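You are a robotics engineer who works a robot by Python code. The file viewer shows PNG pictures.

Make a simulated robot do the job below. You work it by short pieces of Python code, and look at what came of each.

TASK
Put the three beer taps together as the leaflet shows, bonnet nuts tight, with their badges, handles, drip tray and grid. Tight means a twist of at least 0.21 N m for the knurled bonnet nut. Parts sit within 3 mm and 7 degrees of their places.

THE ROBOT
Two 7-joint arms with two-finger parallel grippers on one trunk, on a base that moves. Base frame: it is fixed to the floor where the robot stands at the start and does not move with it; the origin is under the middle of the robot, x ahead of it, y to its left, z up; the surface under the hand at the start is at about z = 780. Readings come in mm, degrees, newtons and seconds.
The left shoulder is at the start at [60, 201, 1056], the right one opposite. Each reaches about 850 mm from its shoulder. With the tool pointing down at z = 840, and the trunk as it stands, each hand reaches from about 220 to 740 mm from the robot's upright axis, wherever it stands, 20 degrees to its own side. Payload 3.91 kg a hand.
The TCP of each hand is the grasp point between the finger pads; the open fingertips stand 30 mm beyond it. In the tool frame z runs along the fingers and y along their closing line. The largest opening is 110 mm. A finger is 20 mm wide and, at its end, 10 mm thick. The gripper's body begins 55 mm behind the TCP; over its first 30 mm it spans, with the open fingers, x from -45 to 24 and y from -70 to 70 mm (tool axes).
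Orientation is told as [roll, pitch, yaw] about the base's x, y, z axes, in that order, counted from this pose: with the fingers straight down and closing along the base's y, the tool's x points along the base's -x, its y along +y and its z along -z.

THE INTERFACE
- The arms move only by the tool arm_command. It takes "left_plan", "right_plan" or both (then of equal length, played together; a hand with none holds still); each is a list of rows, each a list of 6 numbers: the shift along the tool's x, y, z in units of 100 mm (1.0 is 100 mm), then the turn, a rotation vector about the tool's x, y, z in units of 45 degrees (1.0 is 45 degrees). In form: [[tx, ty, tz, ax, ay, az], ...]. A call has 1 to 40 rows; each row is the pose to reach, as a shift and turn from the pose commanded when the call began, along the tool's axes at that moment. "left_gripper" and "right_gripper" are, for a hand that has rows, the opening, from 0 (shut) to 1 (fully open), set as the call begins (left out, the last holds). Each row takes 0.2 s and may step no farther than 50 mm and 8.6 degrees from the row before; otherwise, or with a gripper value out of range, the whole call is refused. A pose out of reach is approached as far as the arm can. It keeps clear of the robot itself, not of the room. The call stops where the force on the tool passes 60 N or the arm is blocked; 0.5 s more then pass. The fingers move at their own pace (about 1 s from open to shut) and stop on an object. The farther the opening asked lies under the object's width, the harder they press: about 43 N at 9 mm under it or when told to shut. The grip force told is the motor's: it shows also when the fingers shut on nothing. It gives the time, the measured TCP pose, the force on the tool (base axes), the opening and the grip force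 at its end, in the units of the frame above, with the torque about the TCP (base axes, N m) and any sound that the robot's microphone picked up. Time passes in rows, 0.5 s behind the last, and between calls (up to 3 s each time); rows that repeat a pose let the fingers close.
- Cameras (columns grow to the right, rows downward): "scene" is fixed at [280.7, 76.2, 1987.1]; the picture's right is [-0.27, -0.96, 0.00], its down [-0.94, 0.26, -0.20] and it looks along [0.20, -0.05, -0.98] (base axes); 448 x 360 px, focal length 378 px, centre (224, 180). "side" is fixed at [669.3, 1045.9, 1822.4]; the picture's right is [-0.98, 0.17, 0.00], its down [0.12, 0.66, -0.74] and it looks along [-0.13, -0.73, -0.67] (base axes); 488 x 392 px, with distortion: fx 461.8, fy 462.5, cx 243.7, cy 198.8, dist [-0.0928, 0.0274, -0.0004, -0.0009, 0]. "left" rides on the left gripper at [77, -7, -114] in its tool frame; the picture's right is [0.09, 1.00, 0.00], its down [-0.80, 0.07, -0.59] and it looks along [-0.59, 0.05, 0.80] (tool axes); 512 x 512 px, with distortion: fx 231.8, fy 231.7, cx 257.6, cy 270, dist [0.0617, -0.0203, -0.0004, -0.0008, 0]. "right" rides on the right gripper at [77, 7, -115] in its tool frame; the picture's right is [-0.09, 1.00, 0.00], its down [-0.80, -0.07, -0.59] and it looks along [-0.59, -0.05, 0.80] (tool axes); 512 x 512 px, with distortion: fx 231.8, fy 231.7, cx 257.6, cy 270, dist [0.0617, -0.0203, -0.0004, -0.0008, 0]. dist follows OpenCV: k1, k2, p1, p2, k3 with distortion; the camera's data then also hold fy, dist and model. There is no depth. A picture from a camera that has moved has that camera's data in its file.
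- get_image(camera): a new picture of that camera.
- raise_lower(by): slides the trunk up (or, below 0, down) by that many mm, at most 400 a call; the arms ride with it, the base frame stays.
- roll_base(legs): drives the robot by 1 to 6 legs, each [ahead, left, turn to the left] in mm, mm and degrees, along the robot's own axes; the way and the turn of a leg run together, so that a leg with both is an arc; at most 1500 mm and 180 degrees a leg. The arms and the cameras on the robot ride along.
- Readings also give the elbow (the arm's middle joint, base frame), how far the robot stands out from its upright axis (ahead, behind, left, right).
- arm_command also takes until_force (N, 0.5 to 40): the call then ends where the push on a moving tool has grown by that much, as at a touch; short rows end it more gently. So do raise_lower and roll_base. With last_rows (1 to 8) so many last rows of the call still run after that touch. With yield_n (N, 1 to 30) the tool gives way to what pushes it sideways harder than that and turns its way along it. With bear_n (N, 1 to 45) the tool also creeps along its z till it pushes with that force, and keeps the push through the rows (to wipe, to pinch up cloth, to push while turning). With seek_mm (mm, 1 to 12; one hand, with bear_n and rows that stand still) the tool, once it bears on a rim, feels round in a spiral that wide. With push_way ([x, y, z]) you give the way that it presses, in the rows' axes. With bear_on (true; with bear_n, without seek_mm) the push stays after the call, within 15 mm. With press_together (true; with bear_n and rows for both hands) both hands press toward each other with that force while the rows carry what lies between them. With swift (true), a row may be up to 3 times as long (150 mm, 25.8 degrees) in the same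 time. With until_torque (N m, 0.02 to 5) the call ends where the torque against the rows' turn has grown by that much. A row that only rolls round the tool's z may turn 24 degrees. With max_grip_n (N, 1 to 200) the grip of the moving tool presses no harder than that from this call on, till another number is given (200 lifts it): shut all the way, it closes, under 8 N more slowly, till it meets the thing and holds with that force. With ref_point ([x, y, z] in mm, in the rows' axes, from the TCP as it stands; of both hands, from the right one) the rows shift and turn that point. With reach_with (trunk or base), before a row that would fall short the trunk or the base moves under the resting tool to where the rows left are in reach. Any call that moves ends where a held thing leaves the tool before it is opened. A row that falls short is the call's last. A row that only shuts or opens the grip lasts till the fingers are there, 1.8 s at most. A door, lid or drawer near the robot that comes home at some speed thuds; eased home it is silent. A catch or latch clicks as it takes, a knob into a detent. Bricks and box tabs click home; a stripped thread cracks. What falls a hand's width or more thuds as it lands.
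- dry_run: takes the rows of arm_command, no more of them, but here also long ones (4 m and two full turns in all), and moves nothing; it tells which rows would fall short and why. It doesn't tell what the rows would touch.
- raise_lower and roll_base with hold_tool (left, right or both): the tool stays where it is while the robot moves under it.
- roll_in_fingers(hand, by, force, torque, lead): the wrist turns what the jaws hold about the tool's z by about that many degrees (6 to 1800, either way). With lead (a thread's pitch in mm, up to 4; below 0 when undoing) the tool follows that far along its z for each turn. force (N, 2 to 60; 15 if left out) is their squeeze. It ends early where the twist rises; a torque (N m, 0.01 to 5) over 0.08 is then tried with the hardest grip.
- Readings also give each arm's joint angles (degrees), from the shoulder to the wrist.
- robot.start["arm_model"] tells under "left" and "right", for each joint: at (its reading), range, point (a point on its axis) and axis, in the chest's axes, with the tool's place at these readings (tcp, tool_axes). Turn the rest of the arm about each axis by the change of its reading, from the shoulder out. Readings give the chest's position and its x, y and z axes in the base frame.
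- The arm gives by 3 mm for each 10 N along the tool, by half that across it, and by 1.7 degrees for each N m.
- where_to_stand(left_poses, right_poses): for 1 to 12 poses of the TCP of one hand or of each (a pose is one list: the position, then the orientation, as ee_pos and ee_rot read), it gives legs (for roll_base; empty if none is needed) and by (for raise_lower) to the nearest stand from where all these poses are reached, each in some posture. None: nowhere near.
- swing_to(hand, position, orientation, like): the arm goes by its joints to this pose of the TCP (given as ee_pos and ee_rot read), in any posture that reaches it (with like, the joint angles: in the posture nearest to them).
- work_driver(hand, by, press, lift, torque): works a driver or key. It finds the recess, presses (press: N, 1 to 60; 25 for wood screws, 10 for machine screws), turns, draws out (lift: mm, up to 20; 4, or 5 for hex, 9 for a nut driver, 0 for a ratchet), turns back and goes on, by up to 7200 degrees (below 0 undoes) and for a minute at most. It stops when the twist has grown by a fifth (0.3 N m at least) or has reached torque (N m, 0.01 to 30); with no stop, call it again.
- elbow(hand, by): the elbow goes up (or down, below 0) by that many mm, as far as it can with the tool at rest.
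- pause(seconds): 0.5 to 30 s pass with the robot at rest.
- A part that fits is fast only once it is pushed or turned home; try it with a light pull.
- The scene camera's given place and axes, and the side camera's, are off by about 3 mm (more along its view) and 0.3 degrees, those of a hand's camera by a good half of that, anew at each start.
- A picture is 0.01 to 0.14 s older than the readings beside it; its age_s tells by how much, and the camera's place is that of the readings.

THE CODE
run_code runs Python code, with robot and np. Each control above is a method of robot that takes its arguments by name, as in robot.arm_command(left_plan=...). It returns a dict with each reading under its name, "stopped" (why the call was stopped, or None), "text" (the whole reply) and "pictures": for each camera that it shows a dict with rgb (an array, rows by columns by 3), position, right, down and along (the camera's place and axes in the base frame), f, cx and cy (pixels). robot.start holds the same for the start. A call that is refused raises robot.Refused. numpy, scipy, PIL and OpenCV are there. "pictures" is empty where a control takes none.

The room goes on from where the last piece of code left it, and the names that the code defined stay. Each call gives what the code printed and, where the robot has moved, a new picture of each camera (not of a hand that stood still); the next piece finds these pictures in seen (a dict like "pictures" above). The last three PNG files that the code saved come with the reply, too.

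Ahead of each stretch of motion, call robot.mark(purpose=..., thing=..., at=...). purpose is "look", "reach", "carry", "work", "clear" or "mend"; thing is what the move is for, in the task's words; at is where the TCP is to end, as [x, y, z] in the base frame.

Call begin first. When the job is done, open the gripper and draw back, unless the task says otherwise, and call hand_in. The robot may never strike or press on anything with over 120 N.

Request:
begin()

```text
The code runs in /workdir/runs/start0.
time_s: 0.0
left_ee_pos: [397.1, 343.9, 1162.5]
left_ee_rot: [-0.1, 0.2, 0.0]
left_contact_force: [-0.5, 0.9, 0.7]
left_wrist_torque: [0.0, 0.0, -0.01]
left_opening: 110.2
left_grasp_force: 0.1
left_joint angles: [4.4, 4.1, 0.1, 85.1, -20.0, 89.3, -4.3]
left_elbow: [83.1, 319.8, 1372.9]
right_ee_pos: [375.7, -37.3, 1239.0]
right_ee_rot: [0.0, 0.0, -0.1]
right_contact_force: [-0.7, 0.2, 0.1]
right_wrist_torque: [0.0, 0.0, 0.02]
right_opening: 110.0
right_grasp_force: 0.1
right_joint angles: [-48.2, 19.7, -8.1, 72.0, -12.7, 101.3, 39.1]
right_elbow: [135.8, -228.4, 1381.2]
trunk travel left (down, up): [-500.0, 90.0]
robot x, y, heading: [-0.8, -1.6, 0.1]
stands out: [442.0, 287.0, 413.0, 307.0]
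chest position: [2.4, 1.4, 1055.8]
chest axes: [[1.0, 0.0, -0.0013], [0.0, 1.0, -0.0006], [0.0013, 0.0006, 1.0]]
at 0 s; pictures: scene, right, left, side
```

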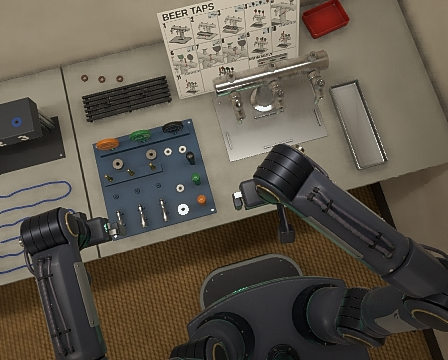

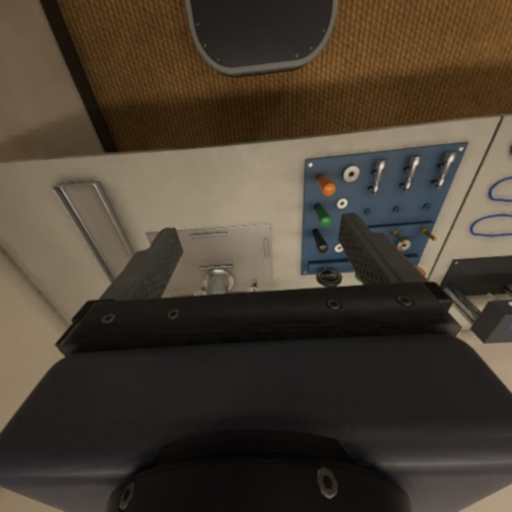

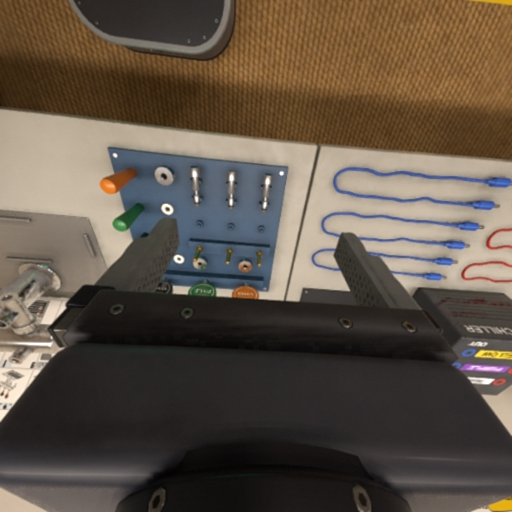

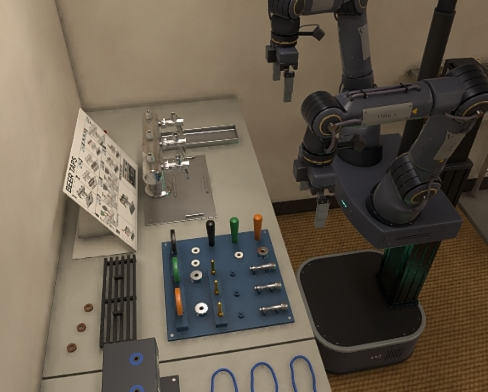

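```python
import numpy as np, cv2
from PIL import Image
print(robot.start.keys())
P=robot.start['pictures']
for k,v in P.items():
    print(k,{kk:(vv if kk!='rgb' else vv.shape) for kk,vv in v.items()})
print(robot.start['arm_model'])
def crop(p,x0,y0,x1,y1,s,name):
    im=Image.fromarray(np.asarray(p['rgb']).astype(np.uint8)[y0:y1,x0:x1]).resize(((x1-x0)*s,(y1-y0)*s),Image.BICUBIC)
    im.save(name)
crop(P['scene'],145,0,315,110,7,'a.png')
crop(P['scene'],70,60,230,250,6,'b.png')
crop(P['side'],50,90,310,370,4,'c.png')
```

```text
dict_keys(['stopped', 'text', 'time_s', 'left_ee_pos', 'left_ee_rot', 'left_contact_force', 'left_wrist_torque', 'left_opening', 'left_grasp_force', 'left_joint angles', 'left_elbow', 'right_ee_pos', 'right_ee_rot', 'right_contact_force', 'right_wrist_torque', 'right_opening', 'right_grasp_force', 'right_joint angles', 'right_elbow', 'trunk travel left (down, up)', 'robot x, y, heading', 'stands out', 'chest position', 'chest axes', 'pictures', 'arm_model'])
scene {'position': array([ 280.7,   76.2, 1987.1]), 'right': array([-0.2665, -0.9638,  0.    ]), 'down': array([-0.9438,  0.2609, -0.2027]), 'along': array([ 0.1953, -0.054 , -0.9792]), 'f': 377.6, 'cx': 224.0, 'cy': 180.0, 'age_s': 0.093, 'rgb': (360, 448, 3)}
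right {'position': array([ 297.9,  -30.5, 1354.6]), 'right': array([ 8.680e-02,  9.962e-01, -7.000e-04]), 'down': array([ 0.8014, -0.0695,  0.594 ]), 'along': array([ 0.5917, -0.0522, -0.8045]), 'f': 231.8, 'cx': 257.6, 'cy': 270.0, 'fy': 231.7, 'dist': array([ 0.0617, -0.0203, -0.0004, -0.0008,  0.    ]), 'model': 'radial', 'age_s': 0.036, 'rgb': (512, 512, 3)}
left {'position': array([ 320.8,  336. , 1277.2]), 'right': array([-0.0885,  0.9961, -0.    ]), 'down': array([0.802 , 0.0712, 0.5931]), 'along': array([ 0.5908,  0.0525, -0.8051]), 'f': 231.8, 'cx': 257.6, 'cy': 270.0, 'fy': 231.7, 'dist': array([ 0.0617, -0.0203, -0.0004, -0.0008,  0.    ]), 'model': 'radial', 'age_s': 0.037, 'rgb': (512, 512, 3)}
side {'position': array([ 669.3, 1045.9, 1822.4]), 'right': array([-0.9846,  0.1748,  0.    ]), 'down': array([ 0.1172,  0.66  , -0.7421]), 'along': array([-0.1297, -0.7307, -0.6703]), 'f': 461.8, 'cx': 243.7, 'cy': 198.8, 'fy': 462.5, 'dist': array([-0.0928,  0.0274, -0.0004, -0.0009,  0.    ]), 'model': 'radial', 'age_s': 0.109, 'rgb': (392, 488, 3)}
{'left': {'at': [4.42, 4.07, 0.1, 85.12, -20.0, 89.26, -4.34], 'range': [[-129.0, 129.0], [-84.0, 118.0], [-147.0, 147.0], [2.0, 152.0], [-164.0, 164.0], [-115.0, 115.0], [-172.0, 172.0]], 'point': [[58.8, 145.6, -150.8], [58.6, 200.7, 0.4], [65.6, 235.9, 95.3], [82.1, 317.9, 316.6], [181.6, 325.4, 315.5], [393.2, 341.4, 313.1], [393.3, 341.5, 243.1]], 'axis': [[-0.0012, 0.3423, 0.9396], [-0.0766, 0.9368, -0.3414], [-0.0695, -0.3466, -0.9355], [-0.0749, 0.9369, -0.3415], [-0.9971, -0.0756, 0.0112], [-0.0756, 0.9971, 0.0005], [-0.0016, -0.0006, 1.0]], 'slides': [False, False, False, False, False, False, False], 'tcp': [393.5, 341.6, 108.1], 'tool_axes': [[-1.0, 0.0, -0.0016], [0.0, 1.0, 0.0006], [0.0016, 0.0006, -1.0]]},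 'right': {'at': [-48.15, 19.73, -8.11, 72.05, -12.73, 101.27, 39.06], 'range': [[-129.0, 129.0], [-84.0, 118.0], [-147.0, 147.0], [2.0, 152.0], [-164.0, 164.0], [-115.0, 115.0], [-172.0, 172.0]], 'point': [[58.8, -146.8, -151.0], [58.6, -202.1, 0.2], [81.3, -210.9, 98.6], [134.3, -231.6, 328.3], [210.2, -169.8, 348.0], [371.6, -38.6, 389.9], [371.8, -38.5, 319.9]], 'axis': [[0.0012, 0.3435, -0.9392], [-0.7452, 0.6266, 0.2282], [0.224, -0.0872, 0.9707], [-0.6492, 0.7295, 0.2153], [0.7606, 0.6185, 0.1976], [-0.6308, 0.776, -0.0008], [0.0022, 0.0008, -1.0]], 'slides': [False, False, False, False, False, False, False], 'tcp': [372.0, -38.4, 184.9], 'tool_axes': [[-1.0, -0.0008, -0.0022], [-0.0008, 1.0, 0.0008], [0.0022, 0.0008, -1.0]]}}
at 0 s; pictures: a.png, b.png, c.png
```

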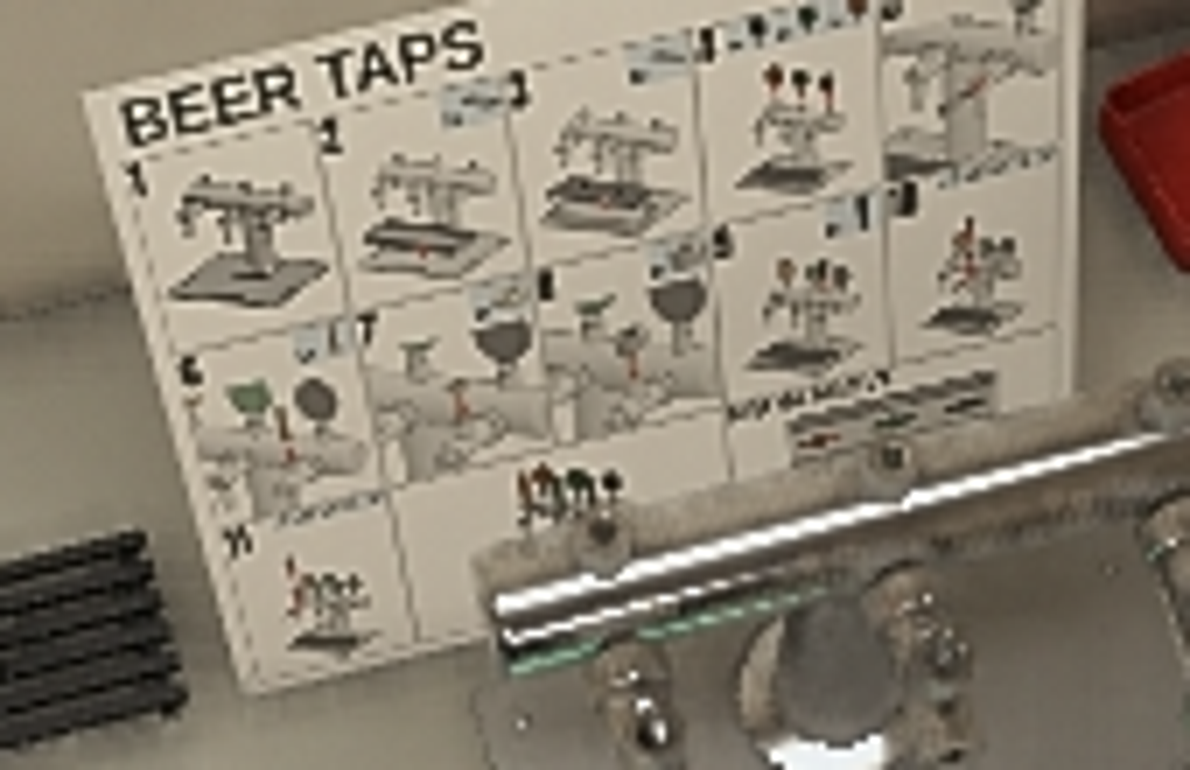

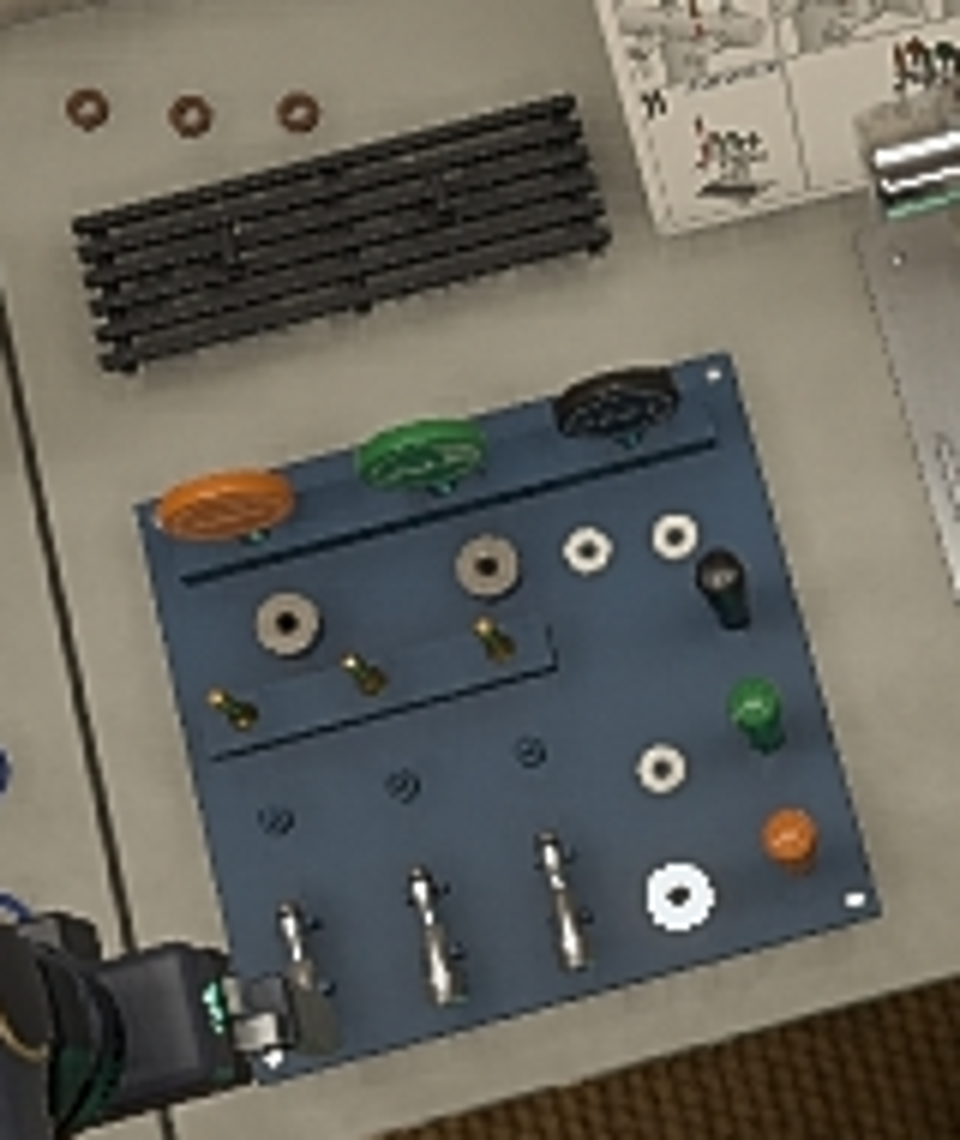

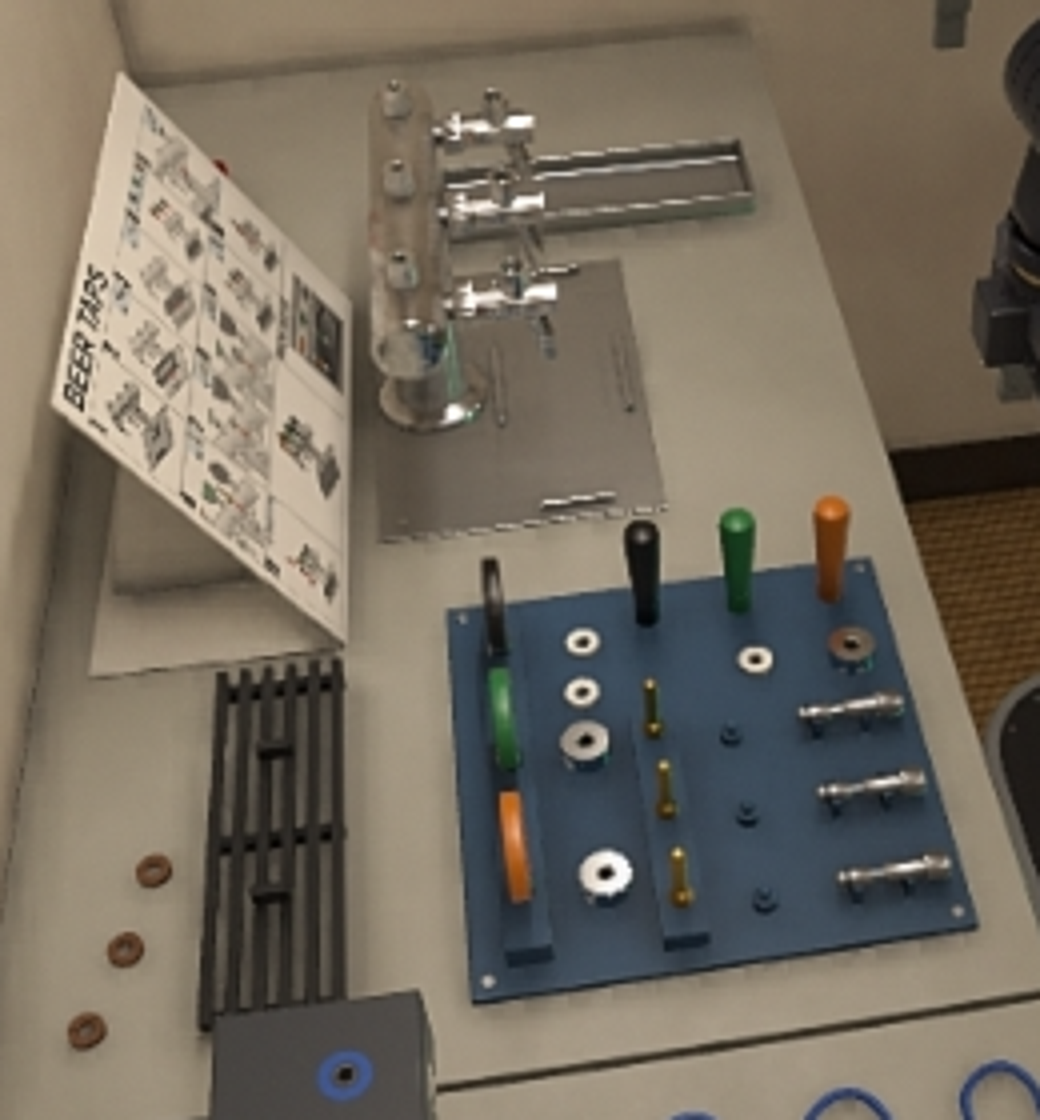

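```python
from scipy.spatial.transform import Rotation as Rot
np.set_printoptions(precision=1,suppress=True,linewidth=150)
def Kd(p):
    K=np.array([[p['f'],0,p['cx']],[0,p.get('fy',p['f']),p['cy']],[0,0,1.]])
    return K,np.asarray(p.get('dist',np.zeros(5)),float)
def Rc(p): return np.array([p['right'],p['down'],p['along']],float)
def ray(p,u,v):
    K,d=Kd(p)
    n=cv2.undistortPointsIter(np.array([[[u,v]]],float),K,d,None,None,(cv2.TERM_CRITERIA_COUNT|cv2.TERM_CRITERIA_EPS,50,1e-9))[0,0]
    r=Rc(p).T@np.array([n[0],n[1],1.]); return np.array(p['position'],float),r/np.linalg.norm(r)
def proj(p,X):
    K,d=Kd(p); X=np.atleast_2d(np.array(X,float))
    c=(X-p['position'])@Rc(p).T
    o,_=cv2.projectPoints(c,np.zeros(3),np.zeros(3),K,d); return o[:,0,:].squeeze()
def onz(p,u,v,z):
    o,r=ray(p,u,v); return o+r*(z-o[2])/r[2]
def onplane(p,u,v,P0,n):
    o,r=ray(p,u,v); return o+r*np.dot(np.array(P0)-o,n)/np.dot(r,n)
def tri(*obs):
    A=np.zeros((3,3));b=np.zeros(3);rs=[]
    for p,u,v in obs:
        o,r=ray(p,u,v);M=np.eye(3)-np.outer(r,r);A+=M;b+=M@o;rs.append((o,M))
    X=np.linalg.solve(A,b)
    return X,np.array([np.linalg.norm(M@(X-o)) for o,M in rs])
S0=P['scene'];D0=P['side'];L0=P['left'];R0=P['right']
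# crop coords-> px
def cb(x,y): return (S0,70+x/6-.5,60+y/6-.5)
def ca(x,y): return (S0,145+x/7-.5,y/7-.5)
def cc(x,y): return (D0,50+x/4-.5,90+y/4-.5)
for n,a,b in [('board screw FR',cb(713,373),cc(461,619)),('board screw NR',cb(854,899),cc(860,567)),('board screw NL',cb(273,1058),cc(958,911)),
 ('nutA',cb(287,622),cc(605,873)),('nutB',cb(487,566),cc(585,741)),('nutC',cb(679,896),cc(851,644)),
 ('w1',cb(587,550),cc(582,691)),('w2',cb(675,536),cc(583,641)),('w3',cb(661,768),cc(755,659)),
 ('hblack',cb(719,572),cc(641,530)),('hgreen',cb(755,703),cc(737,518)),('horange',cb(789,836),cc(832,507)),
 ('lev1',cb(217,697),cc(678,852)),('lev2',cb(352,662),cc(664,764)),('lev3',cb(484,626),cc(650,683)),
 ('o1',cb(276,820),cc(765,897)),('o2',cb(403,785),cc(747,812)),('o3',cb(530,751),cc(731,733)),
 ('leaf TL',ca(82,93),cc(53,405)),('leaf BL',ca(248,692),cc(345,643)),
 ('sock1',ca(603,530),cc(401,262)),('sock2',ca(890,458),cc(398,168)),('sock3',ca(1180,385),cc(393,88)),
 ('ring1',cb(87,109),cc(87,1030))]:
    print(n,*tri(a,b))
crop(S0,200,30,400,180,6,'a.png')
crop(L0,90,130,310,310,5,'b.png')
crop(R0,40,130,480,310,3,'c.png')
```

```text
board screw FR [742.7  72.9 784.3] [2.8 2.8]
board screw NR [434.8  74.3 786.7] [3.7 3.7]
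board screw NL [435.5 390.6 784.7] [3.5 3.5]
nutA [660.3 330.1 799.2] [3.2 3.2]
nutB [662.  218.7 800.1] [3. 3.]
nutC [459.9 162.5 799.7] [2.9 2.9]
w1 [659.3 164.9 790.8] [3. 3.]
w2 [654.  116.6 790.6] [3.2 3.2]
w3 [530.7 155.6 789.7] [3.2 3.2]
hblack [602.9  96.6 878.3] [2.4 2.4]
hgreen [532.5  96.1 877.8] [2.4 2.4]
horange [462.5  97.  877.9] [2.7 2.7]
lev1 [613.7 361.2 854.5] [2.9 2.9]
lev2 [613.2 290.6 854.4] [2.9 2.9]
lev3 [613.6 220.9 855.2] [2.9 2.9]
o1 [558.4 360.9 789.9] [2.9 2.9]
o2 [558.9 291.2 789.9] [2.9 2.9]
o3 [558.8 221.2 789.8] [2.9 2.9]
leaf TL [ 979.4   80.5 1042.7] [2.7 2.7]
leaf BL [831.3  79.9 782.3] [3.7 3.7]
sock1 [ 753.6  -73.6 1014.9] [3.5 3.5]
sock2 [ 752.  -192.  1018.7] [2.8 2.8]
sock3 [ 753.1 -314.4 1017.1] [2. 2.]
ring1 [996.4 380.6 779.2] [2.6 2.6]
at 0 s; pictures: a.png, b.png, c.png
```

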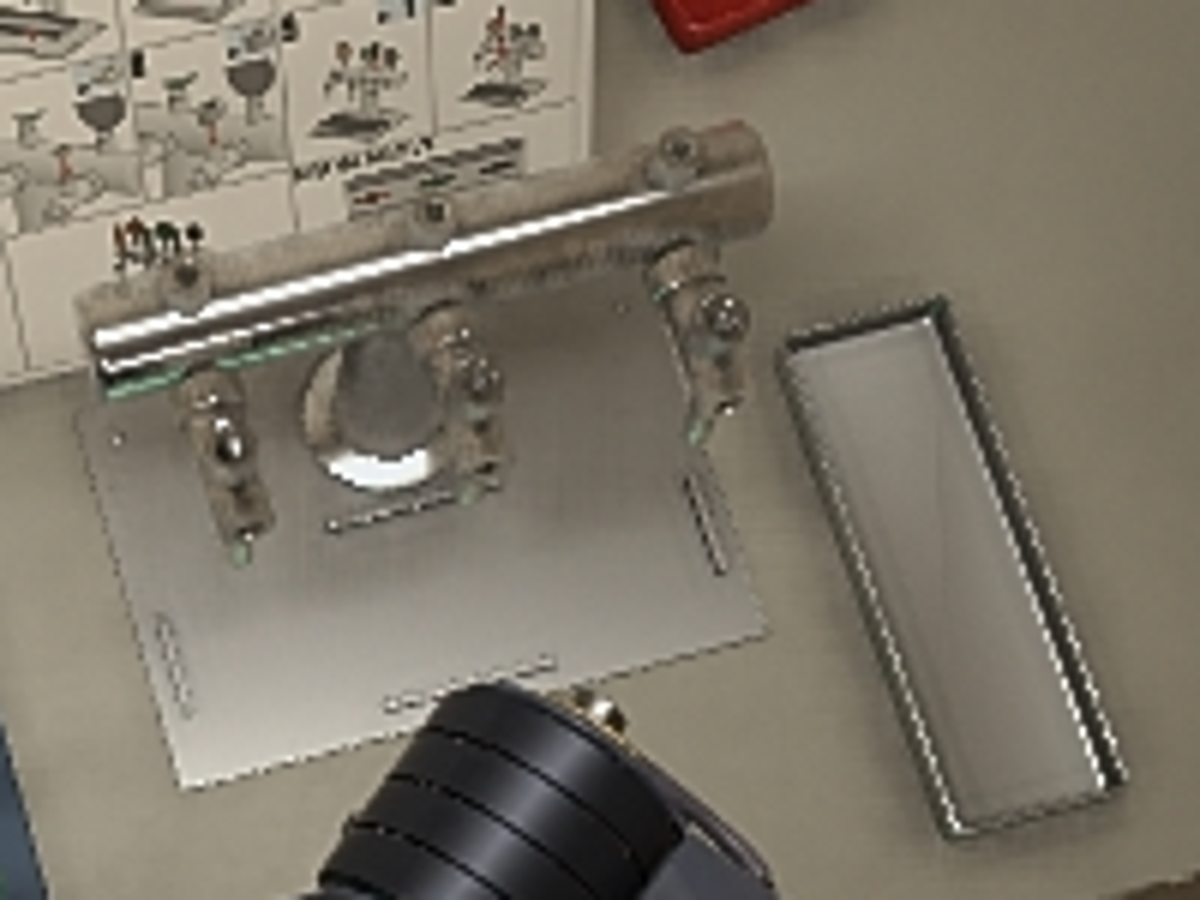

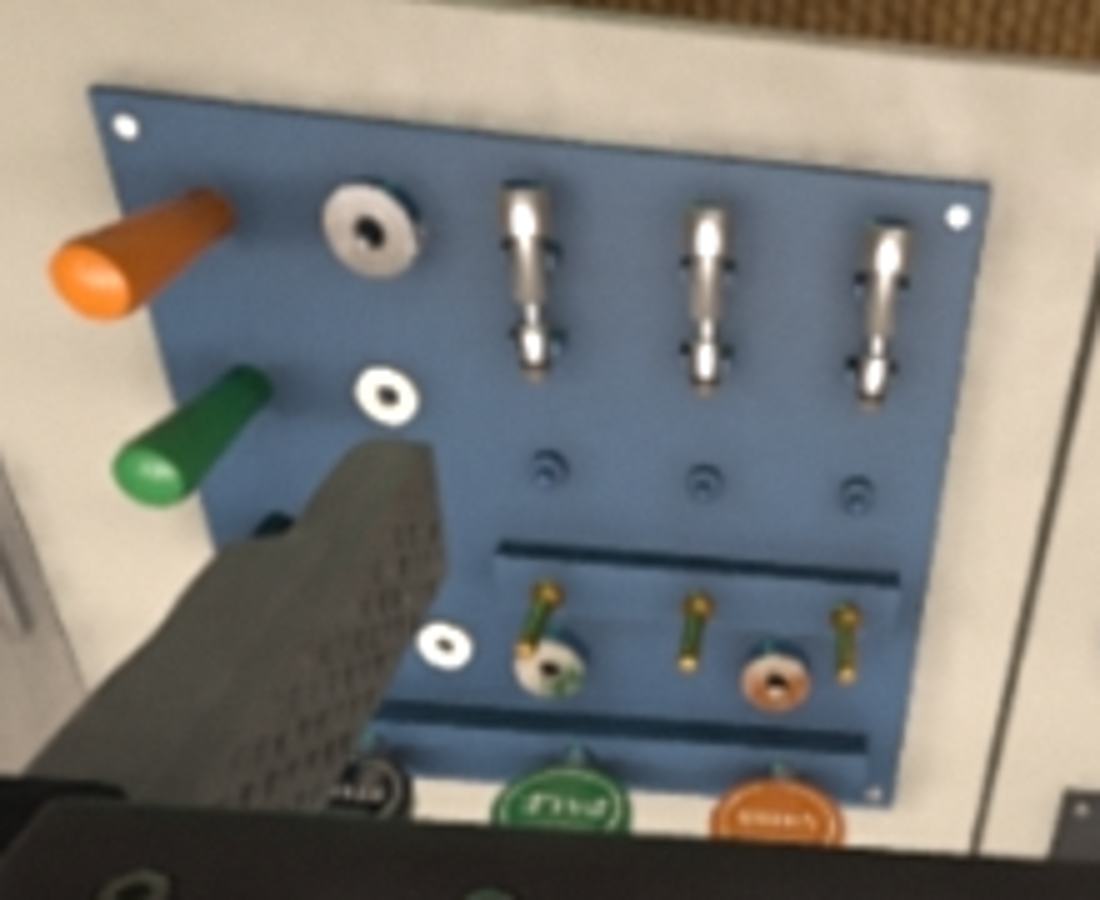

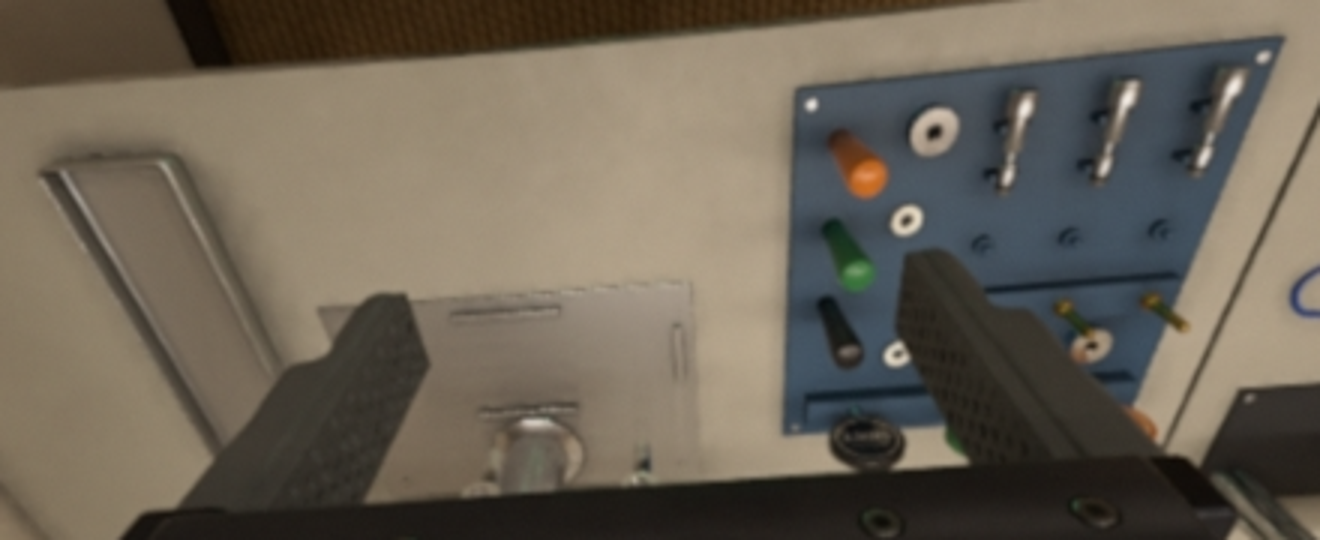

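```python
def avg(cam,n=8):
    ps=[robot.get_image(cam) for _ in range(n)]
    ps=[(q['pictures'][cam] if 'pictures' in q else q) for q in ps]
    p=dict(ps[-1]); p['rgb']=np.mean([q['rgb'].astype(float) for q in ps],0); return p
q=robot.get_image('scene'); print(q.keys(), q.get('time_s'))
S0=avg('scene');D0=avg('side')
def crop(p,x0,y0,x1,y1,s,name,rot=False,gain=1.0,gam=1.0):
    a=np.asarray(p['rgb']).astype(np.float32)[y0:y1,x0:x1]
    a=cv2.resize(a,None,fx=s,fy=s,interpolation=cv2.INTER_CUBIC)
    a=np.clip(a*gain,0,255); a=255*(a/255)**gam
    if rot: a=a[::-1,::-1]
    Image.fromarray(a.astype(np.uint8)).save(name)
    return a
crop(S0,0,0,448,360,3,'a.png',gam=.8)
crop(D0,0,0,488,392,3,'b.png',gam=.7)
crop(D0,130,95,250,230,9,'c.png')
print('table edge',onz(S0,200,230,780),onz(S0,380,181,780),onz(R0,256,143,780))
print('floor seen',onz(R0,256,141,0))
print('base front',tri((R0,262,74),(L0,145,55)))
```

```text
Traceback (most recent call last):
  File "code3", line 6, in <module>
    q=robot.get_image('scene'); print(q.keys(), q.get('time_s'))
TypeError: Robot.__getattr__.<locals>.call() takes 0 positional arguments but 1 was given
at 0 s; pictures: none, as the robot has not moved
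```

```python
def avg(cam,n=8):
    ps=[robot.get_image(camera=cam) for _ in range(n)]
    ps=[(q['pictures'][cam] if 'pictures' in q else q) for q in ps]
    p=dict(ps[-1]); p['rgb']=np.mean([q['rgb'].astype(float) for q in ps],0); return p
q=robot.get_image(camera='scene'); print(q.keys(), q.get('time_s'))
S0=avg('scene');D0=avg('side')
def crop(p,x0,y0,x1,y1,s,name,rot=False,gain=1.0,gam=1.0):
    a=np.asarray(p['rgb']).astype(np.float32)[y0:y1,x0:x1]
    a=cv2.resize(a,None,fx=s,fy=s,interpolation=cv2.INTER_CUBIC)
    a=np.clip(a*gain,0,255); a=255*(a/255)**gam
    if rot: a=a[::-1,::-1]
    Image.fromarray(a.astype(np.uint8)).save(name)
    return a
crop(S0,0,0,448,360,3,'a.png',gam=.8)
crop(D0,0,0,488,392,3,'b.png',gam=.7)
crop(D0,130,95,250,230,9,'c.png')
print('table edge',onz(S0,200,230,780),onz(S0,380,181,780),onz(R0,256,143,780))
print('floor seen',onz(R0,256,141,0))
print('base front',tri((R0,262,74),(L0,145,55)))
```

```text
dict_keys(['stopped', 'text', 'taken', 'pictures']) None
table edge [385.4 126.4 780. ] [ 382.6 -480.1  780. ] [379.2 -41.4 780. ]
floor seen [480.8 -55.3   0. ]
base front (array([253.9, -11.5, 299.8]), array([7.3, 7.3]))
at 0 s; pictures: a.png, b.png, c.png
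```

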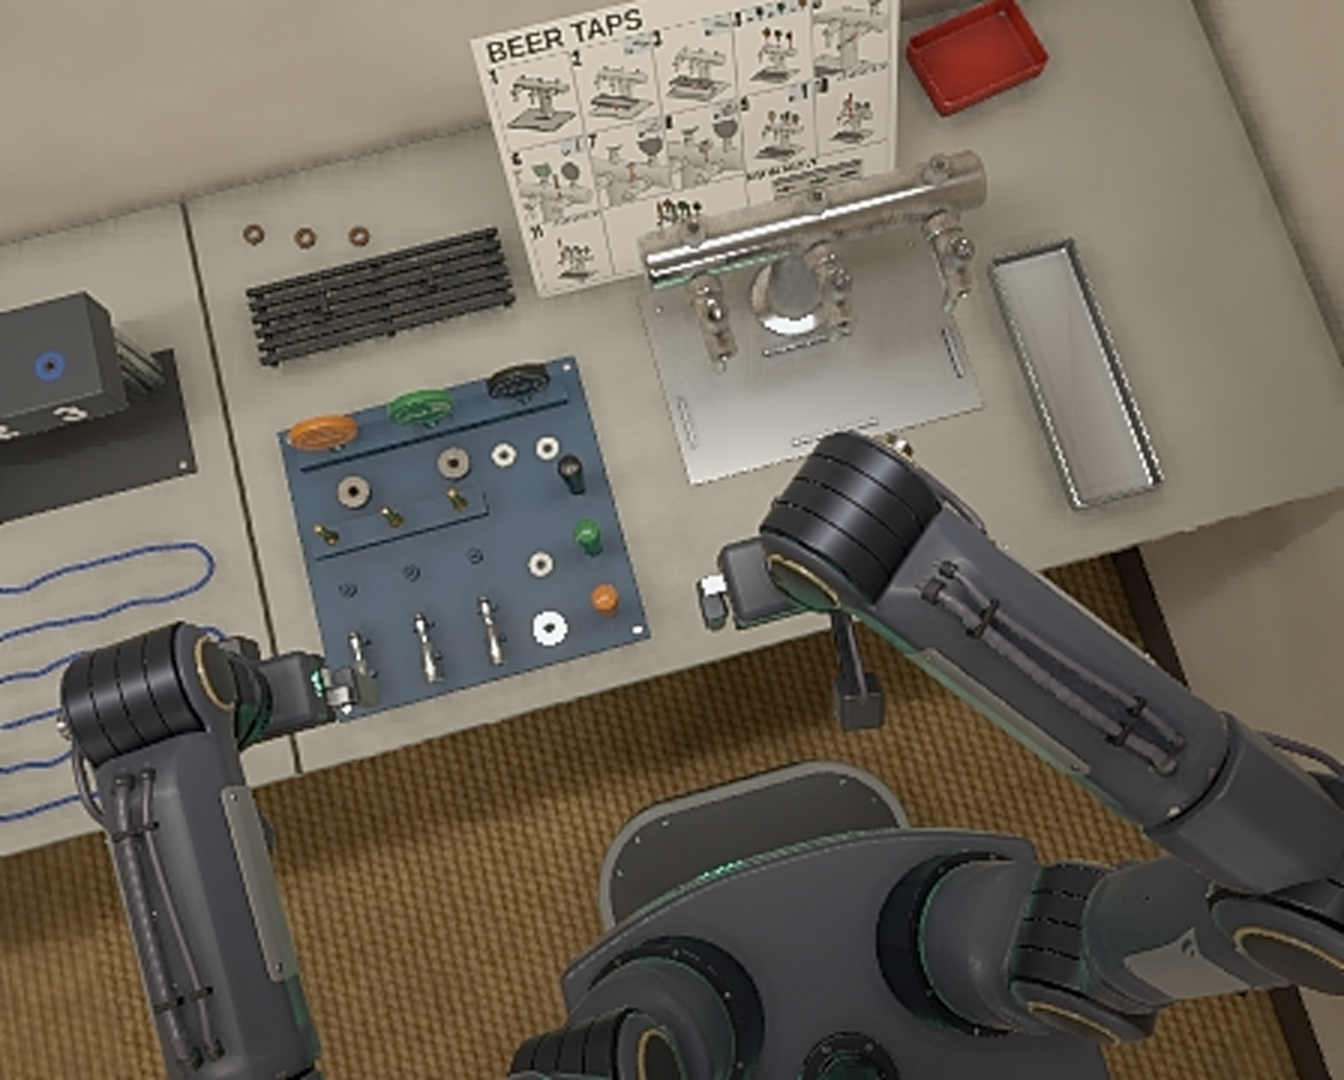

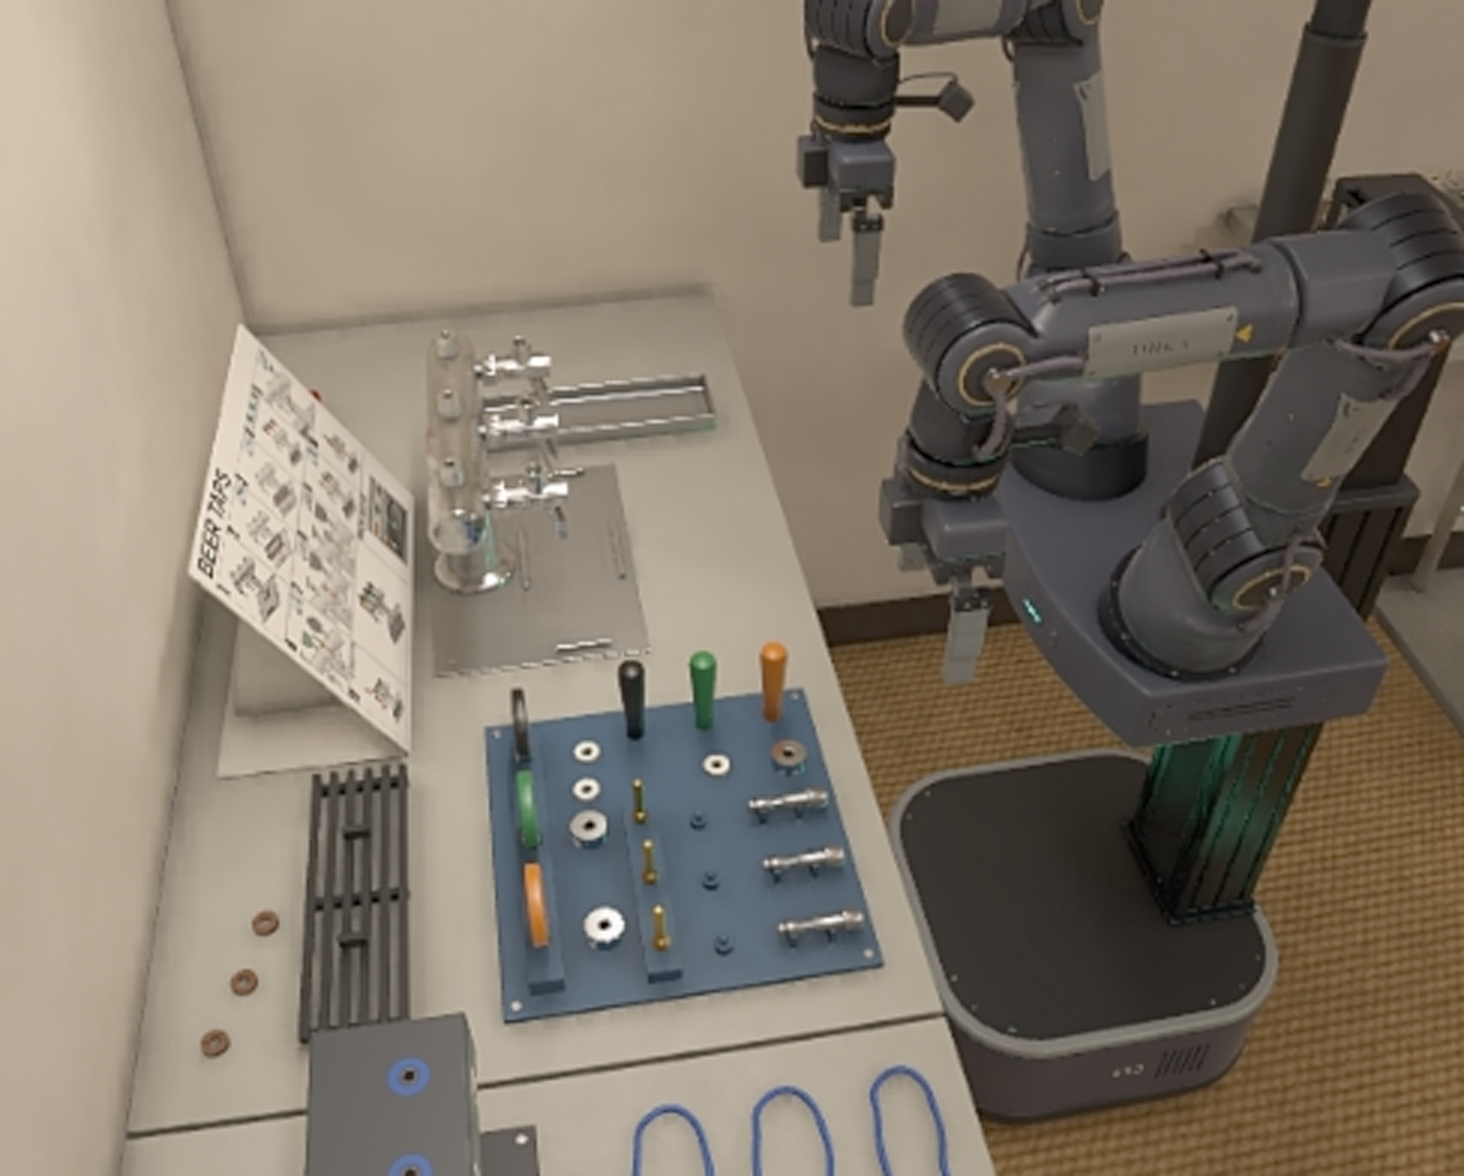

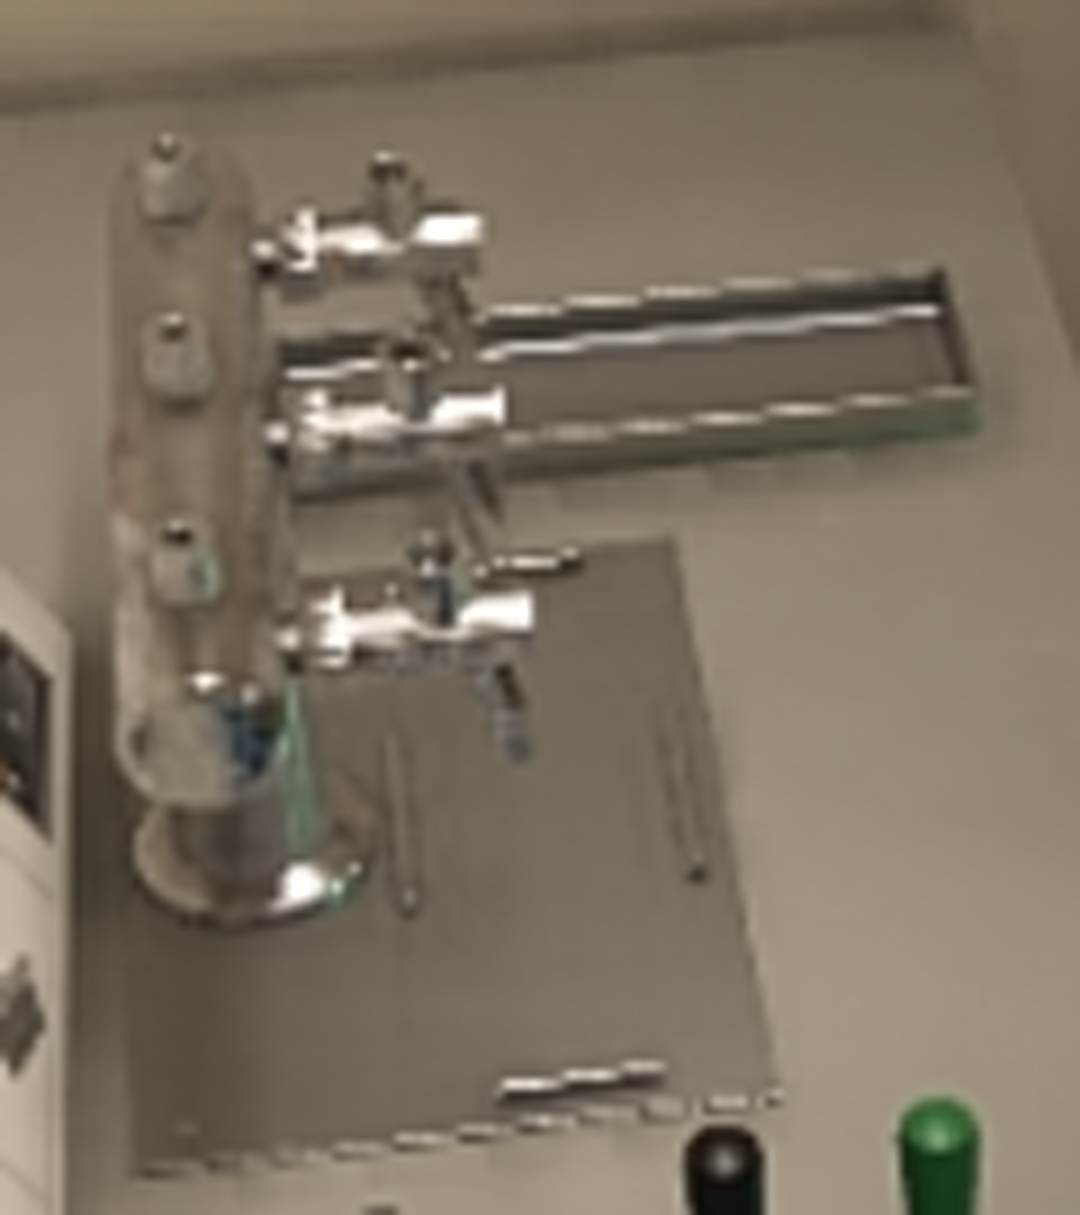

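```python
from scipy.optimize import least_squares
def s3(x,y): return (S0,x/3-.5,y/3-.5)
def d3(x,y): return (D0,x/3-.5,y/3-.5)
def d9(x,y): return (D0,130+x/9-.5,95+y/9-.5)
def s6(x,y): return (S0,200+x/6-.5,30+y/6-.5)
print('chest',onz(*s3(740,860),900),onz(*s3(565,975),900),onz(*s3(1030,843),900), tri(s3(565,975),d3(1140,697)))
print('wall',onz(*s3(1140,550),0),onz(*s3(1344,310),780),onz(*s3(184,200),780))
for n,a,b in [('plate NL',s6(183,787),d9(783,1100)),('plate NR',s6(766,633),d9(675,540)),('plate FL',s6(76,415),d9(133,1175)),
 ('tray NR',s6(1128,778),d9(942,270)),('tray NL',s6(952,835),d9(975,390)),
 ('bon1',s6(228,440),d9(433,546)),('bon2',s6(480,378),d9(406,349)),('bon3',s6(726,315),d9(388,167)),
 ('front1',s6(250,525),d9(531,612)),('front2',s6(488,468),d9(503,406)),('front3',s6(730,400),d9(482,228)),
 ('sock1',s6(186,272),d9(180,535)),('sock2',s6(435,211),d9(174,327)),('sock3',s6(680,148),d9(167,148)),
 ('rail back L',s6(332,527),d9(409,905)),('rail front L',s6(390,705),d9(698,875)),('rail left N',s6(187,712),d9(660,1073)),('rail left F',s6(162,620),d9(505,1088)),
 ('rail right N',s6(720,570),d9(577,560)),
 ('grid knobL',cb(228,245),cc(270,890)),('grid knobR',cb(441,193),cc(275,747)),('grid NR',cb(608,238),cc(338,661)),('grid FR',cb(573,98),cc(222,675)),('grid FL',cb(75,225),cc(205,1025)),
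 ('badge O top',cb(222,476),cc(512,800))]:
    print(n,*tri(a,b))
print('tray',[onz(*s6(*q),803) for q in [(1128,778),(952,835),(780,347),(942,297)]])
AM=robot.start['arm_model']
def fk(h,q):
    m=AM[h]; R=np.eye(3); t=np.zeros(3); pts=[]
    for i in range(7):
        a=np.array(m['axis'][i]); a=a/np.linalg.norm(a); p=np.array(m['point'][i])
        pts.append(R@p+t)
        Ri=Rot.from_rotvec(a*np.radians(q[i]-m['at'][i])).as_matrix()
        t=t+R@(p-Ri@p); R=R@Ri
    return R@np.array(m['tcp'])+t, R@np.array(m['tool_axes']).T, np.array(pts)
R00=np.diag([-1.,1,-1])
def RM(rpy): return Rot.from_euler('xyz',rpy,degrees=True).as_matrix()@R00
def RPY(R): return Rot.from_matrix(R@R00).as_euler('xyz',degrees=True)
def ik(h,pos,R,chest,q0=None,yaw=0):
    m=AM[h]; lo,hi=np.array(m['range']).T
    Rz=Rot.from_euler('z',yaw,degrees=True).as_matrix()
    pos=Rz.T@(np.array(pos)-chest); R=Rz.T@R
    q0=np.array(m['at'] if q0 is None else q0,float)
    def f(q):
        p,Rq,_=fk(h,q); return np.r_[p-pos,200*Rot.from_matrix(R.T@Rq).as_rotvec(),0.01*(q-q0)]
    r=least_squares(f,np.clip(q0,lo+3.1,hi-3.1),bounds=(lo+3,hi-3))
    return r.x,np.linalg.norm(r.fun[:3]),np.degrees(np.linalg.norm(r.fun[3:6])/200)
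print(fk('left',AM['left']['at'])[:2])
```

```text
chest [190.8  37.1 900. ] [136.3 218.3 900. ] [ 133.6 -226.7  900. ] (array([131.7, 222. , 878.1]), array([1.9, 1.9]))
wall [ 439.7 -833.4    0. ] [ 577.3 -796.2  780. ] [1063.   449.4  780. ]
plate NL [573.9 -25.  779.1] [5.4 5.4]
plate NR [ 573.3 -361.7  782. ] [4. 4.]
plate FL [803.4 -26.2 778.9] [2.8 2.8]
tray NR [ 436.7 -515.6  802.1] [5.9 5.9]
tray NL [ 435.3 -414.2  804.5] [2.2 2.2]
bon1 [ 673.2  -70.9 1005.5] [3.8 3.8]
bon2 [ 673.9 -193.4 1001.4] [3. 3.]
bon3 [ 672.9 -313.3 1003. ] [2.9 2.9]
front1 [643.1 -74.4 971.2] [3.6 3.6]
front2 [ 641.3 -191.6  973.8] [1.9 1.9]
front3 [ 641.4 -312.5  973.7] [4. 4.]
sock1 [ 753.4  -73.1 1018.9] [3. 3.]
sock2 [ 752.  -192.8 1020.4] [2.5 2.5]
sock3 [ 752.1 -312.5 1020.5] [2.5 2.5]
rail back L [ 697.3 -146.4  785.1] [3.1 3.1]
rail front L [ 588.8 -148.   782.4] [4.2 4.2]
rail left N [614.6 -38.7 785.7] [3.5 3.5]
rail left F [669.8 -39.8 786.3] [3. 3.]
rail right N [ 614.6 -347.2  787.4] [3.1 3.1]
grid knobL [877.  313.8 809.1] [3.1 3.1]
grid knobR [876.3 193.1 807.5] [3.2 3.2]
grid NR [832.9 109.6 794.7] [1.8 1.8]
grid FR [918.8 108.8 795.7] [3.3 3.3]
grid FL [919.2 397.4 793.7] [3.4 3.4]
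badge O top [713.8 327.2 887.7] [4.6 4.6]
tray [array([ 442.1, -517.9,  803. ]), array([ 437.6, -415.7,  803. ]), array([ 729.7, -417.2,  803. ]), array([ 734.2, -515.2,  803. ])]
(array([393.5, 341.6, 108.1]), array([[-1.,  0.,  0.],
       [ 0.,  1.,  0.],
       [-0.,  0., -1.]]))
at 0 s; pictures: none, as the robot has not moved
```

```python
from scipy.spatial.transform import Slerp
ST={'r':robot.start}
def rd(): return ST['r']
def pose(h,r=None):
    r=r or rd(); return np.array(r[h+'_ee_pos'],float),RM(r[h+'_ee_rot'])
def show(r,h=None):
    for k in (['left','right'] if h is None else [h]):
        print(k,'pos',r[k+'_ee_pos'],'rot',r[k+'_ee_rot'],'F',r[k+'_contact_force'],'T',r[k+'_wrist_torque'],'open',r[k+'_opening'],'grip',r[k+'_grasp_force'])
    extra=[l for l in r['text'].split('\n') if not any(l.startswith(s) for s in ('left_','right_','chest','stands','robot x','trunk','time_s'))]
    print('  t',r['time_s'],'stopped',r['stopped'],extra)
def path(start,wps,v=45,w=8,smooth=1.0,ease=True):
    ps=[np.array(start[0],float)]+[np.array(a[0],float) for a in wps]
    Rs=[start[1]]+[a[1] for a in wps]
    s=[0]
    for i in range(1,len(ps)):
        vi=wps[i-1][2] if len(wps[i-1])>2 else v
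        s.append(s[-1]+max(np.linalg.norm(ps[i]-ps[i-1])/vi,np.degrees(Rot.from_matrix(Rs[i-1].T@Rs[i]).magnitude())/w,1e-3))
    s=np.array(s); sl=Slerp(s,Rot.from_matrix(np.array(Rs))); ps=np.array(ps)
    n=max(1,int(np.ceil(s[-1]+smooth))); k=s[-1]/max(n-smooth,1e-6)
    out=[]
    for j in range(1,n+1):
        tt=np.clip((j-np.linspace(0,smooth,9))*k,0,s[-1])
        p=np.array([np.interp(tt,s,ps[:,a]).mean() for a in range(3)])
        out.append((p,sl(tt).mean().as_matrix()))
    out[-1]=(ps[-1],Rs[-1])
    return out
def rows_of(start,poses):
    p0,R0=start
    return [list(np.r_[R0.T@(p-p0)/100,np.degrees(Rot.from_matrix(R0.T@R).as_rotvec())/45]) for p,R in poses]
CMD={}
def cur(h): return CMD.get(h) or pose(h)
def go(h,wps,grip=None,v=45,w=8,smooth=1.0,hold=0,dry=False,quiet=False,**kw):
    st=cur(h); ps=path(st,wps,v,w,smooth); ps+= [ps[-1]]*hold
    rows=[[float(x) for x in r] for r in rows_of(st,ps)]
    if dry:
        r=robot.dry_run(**{h+'_plan':rows}); print(len(rows),r['text']); return r
    a={h+'_plan':rows}; 
    if grip is not None: a[h+'_gripper']=float(grip)
    r=robot.arm_command(**a,**kw); ST['r']=r
    if r['stopped'] or any(k in kw for k in ('bear_n','yield_n','seek_mm')) or np.linalg.norm(pose(h)[0]-ps[-1][0])>4: CMD.pop(h,None)
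    else: CMD[h]=ps[-1]
    if not quiet: show(r,h)
    return r
def T(pitch=0,yaw=0,roll=0): return RM([roll,pitch,yaw])
print(T(-24)[:,2],T(-24)[:,0])
for by in (-180,-230):
  ch=np.array([162,by,1136])
  print('base y',by)
  for n,p,R in [('look',[886,-130,1057],T(-24)),('grid',[877,253,815],T(-45)),('gridplace',[643,-193,825],T(-45)),('badgeO',[714,330,880],T(0,0)),('badge3',[752,-313,1120],T(0,0)),('badge3 y-90',[752,-313,1120],T(0,-90)),
    ('plunger',[450,360,820],T()),('pl3',[630,-313,990],T()),('handle3',[673,-313,1180],T()),('handleO',[462,97,880],T()),('nutA',[660,330,815],T())]:
    q,e,a=ik('left',p,R,ch); print(' ',n,q,round(e,1),round(a,1))
  for n,p,R in [('tray',[586,-466,815],T()),('trayplace',[594,-193,815],T(0,90)),('trayplace',[594,-193,815],T(0,-90))]:
    q,e,a=ik('right',p,R,ch); print(' R',n,q,round(e,1),round(a,1))
```

```text
[ 0.4  0.  -0.9] [-0.9  0.  -0.4]
base y -180
  look [-18.1  66.2  -3.1  40.  -26.1  57.9  23.9] 0.0 0.0
  grid [ 36.8  75.9  20.3  50.2 -26.6   8.9 -23.9] 0.0 0.0
  gridplace [-50.8  81.1 -24.5 106.9  40.  -32.7   3.9] 0.0 0.0
  badgeO [ 32.1  59.6   0.3  51.9 -20.1  59.3 -23.1] 0.0 0.0
  badge3 [-35.4  82.1   1.2   5.  -17.9 103.5  33. ] 3.0 0.8
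  badge3 y-90 [-35.3  82.1   3.2   5.  -19.8 103.5 -57. ] 2.9 0.8
  plunger [ 57.5  41.9   0.4  98.6 -26.8  24.9 -34.4] 0.0 0.0
  pl3 [-39.2  62.9  -0.1  70.4 -17.5  60.9  49.6] 0.0 0.0
  handle3 [-40.6  60.7   2.3  38.  -16.8  95.   42.6] 0.0 0.0
  handleO [ -3.7  37.1 -27.5 133.4 -23.8   7.1   5.5] 0.0 0.0
  nutA [ 36.9  59.6  -0.1  64.5 -22.4  45.8 -22.6] 0.0 0.0
 R tray [  8.6  52.8 -12.2 105.8 -30.9  19.1  13.5] 0.0 0.0
 R trayplace [-15.   68.4   6.7  96.2 -51.5  33.1 -24.2] 0.0 0.0
 R trayplace [-42.9  73.9 -29.7  96.2  26.7  25.9  95.7] 0.0 0.0
base y -230
  look [-13.7  62.1  -2.7  45.1 -25.8  55.1  20.2] 0.0 0.0
  grid [ 41.1  79.2  26.6  40.3 -20.   16.7 -38.3] 0.0 0.0
  gridplace [-39.2  76.7 -20.3 112.3  31.2 -40.9   1.3] 0.0 0.0
  badgeO [ 36.1  64.3   1.2  39.1 -18.9  65.8 -29.5] 0.0 0.0
  badge3 [-31.6  69.5   1.3  27.7 -18.   93.7  32.7] 0.0 0.0
  badge3 y-90 [-29.6  69.7  10.2  27.7 -26.   94.5 -55.3] 0.0 0.0
  plunger [ 62.3  44.5   2.8  88.6 -22.9  31.3 -42.6] 0.0 0.0
  pl3 [-35.4  57.2  -0.7  79.1 -18.8  57.   47.1] 0.0 0.0
  handle3 [-36.7  52.7   2.7  50.1 -17.6  90.2  40.5] 0.0 0.0
  handleO [ 10.5  33.1 -22.  129.7 -31.3  11.1   2.1] 0.0 0.0
  nutA [ 41.2  62.9   1.1  54.  -20.7  51.7 -29.5] 0.0 0.0
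 R tray [  0.1  55.2 -13.8 107.5 -29.7  17.6  20.5] 0.0 0.0
 R trayplace [-20.3  72.2   8.   90.4 -47.9  36.2 -22.9] 0.0 0.0
 R trayplace [-47.8  77.3 -29.2  90.4  26.   30.  103.1] 0.0 0.0
at 0 s; pictures: none, as the robot has not moved
```

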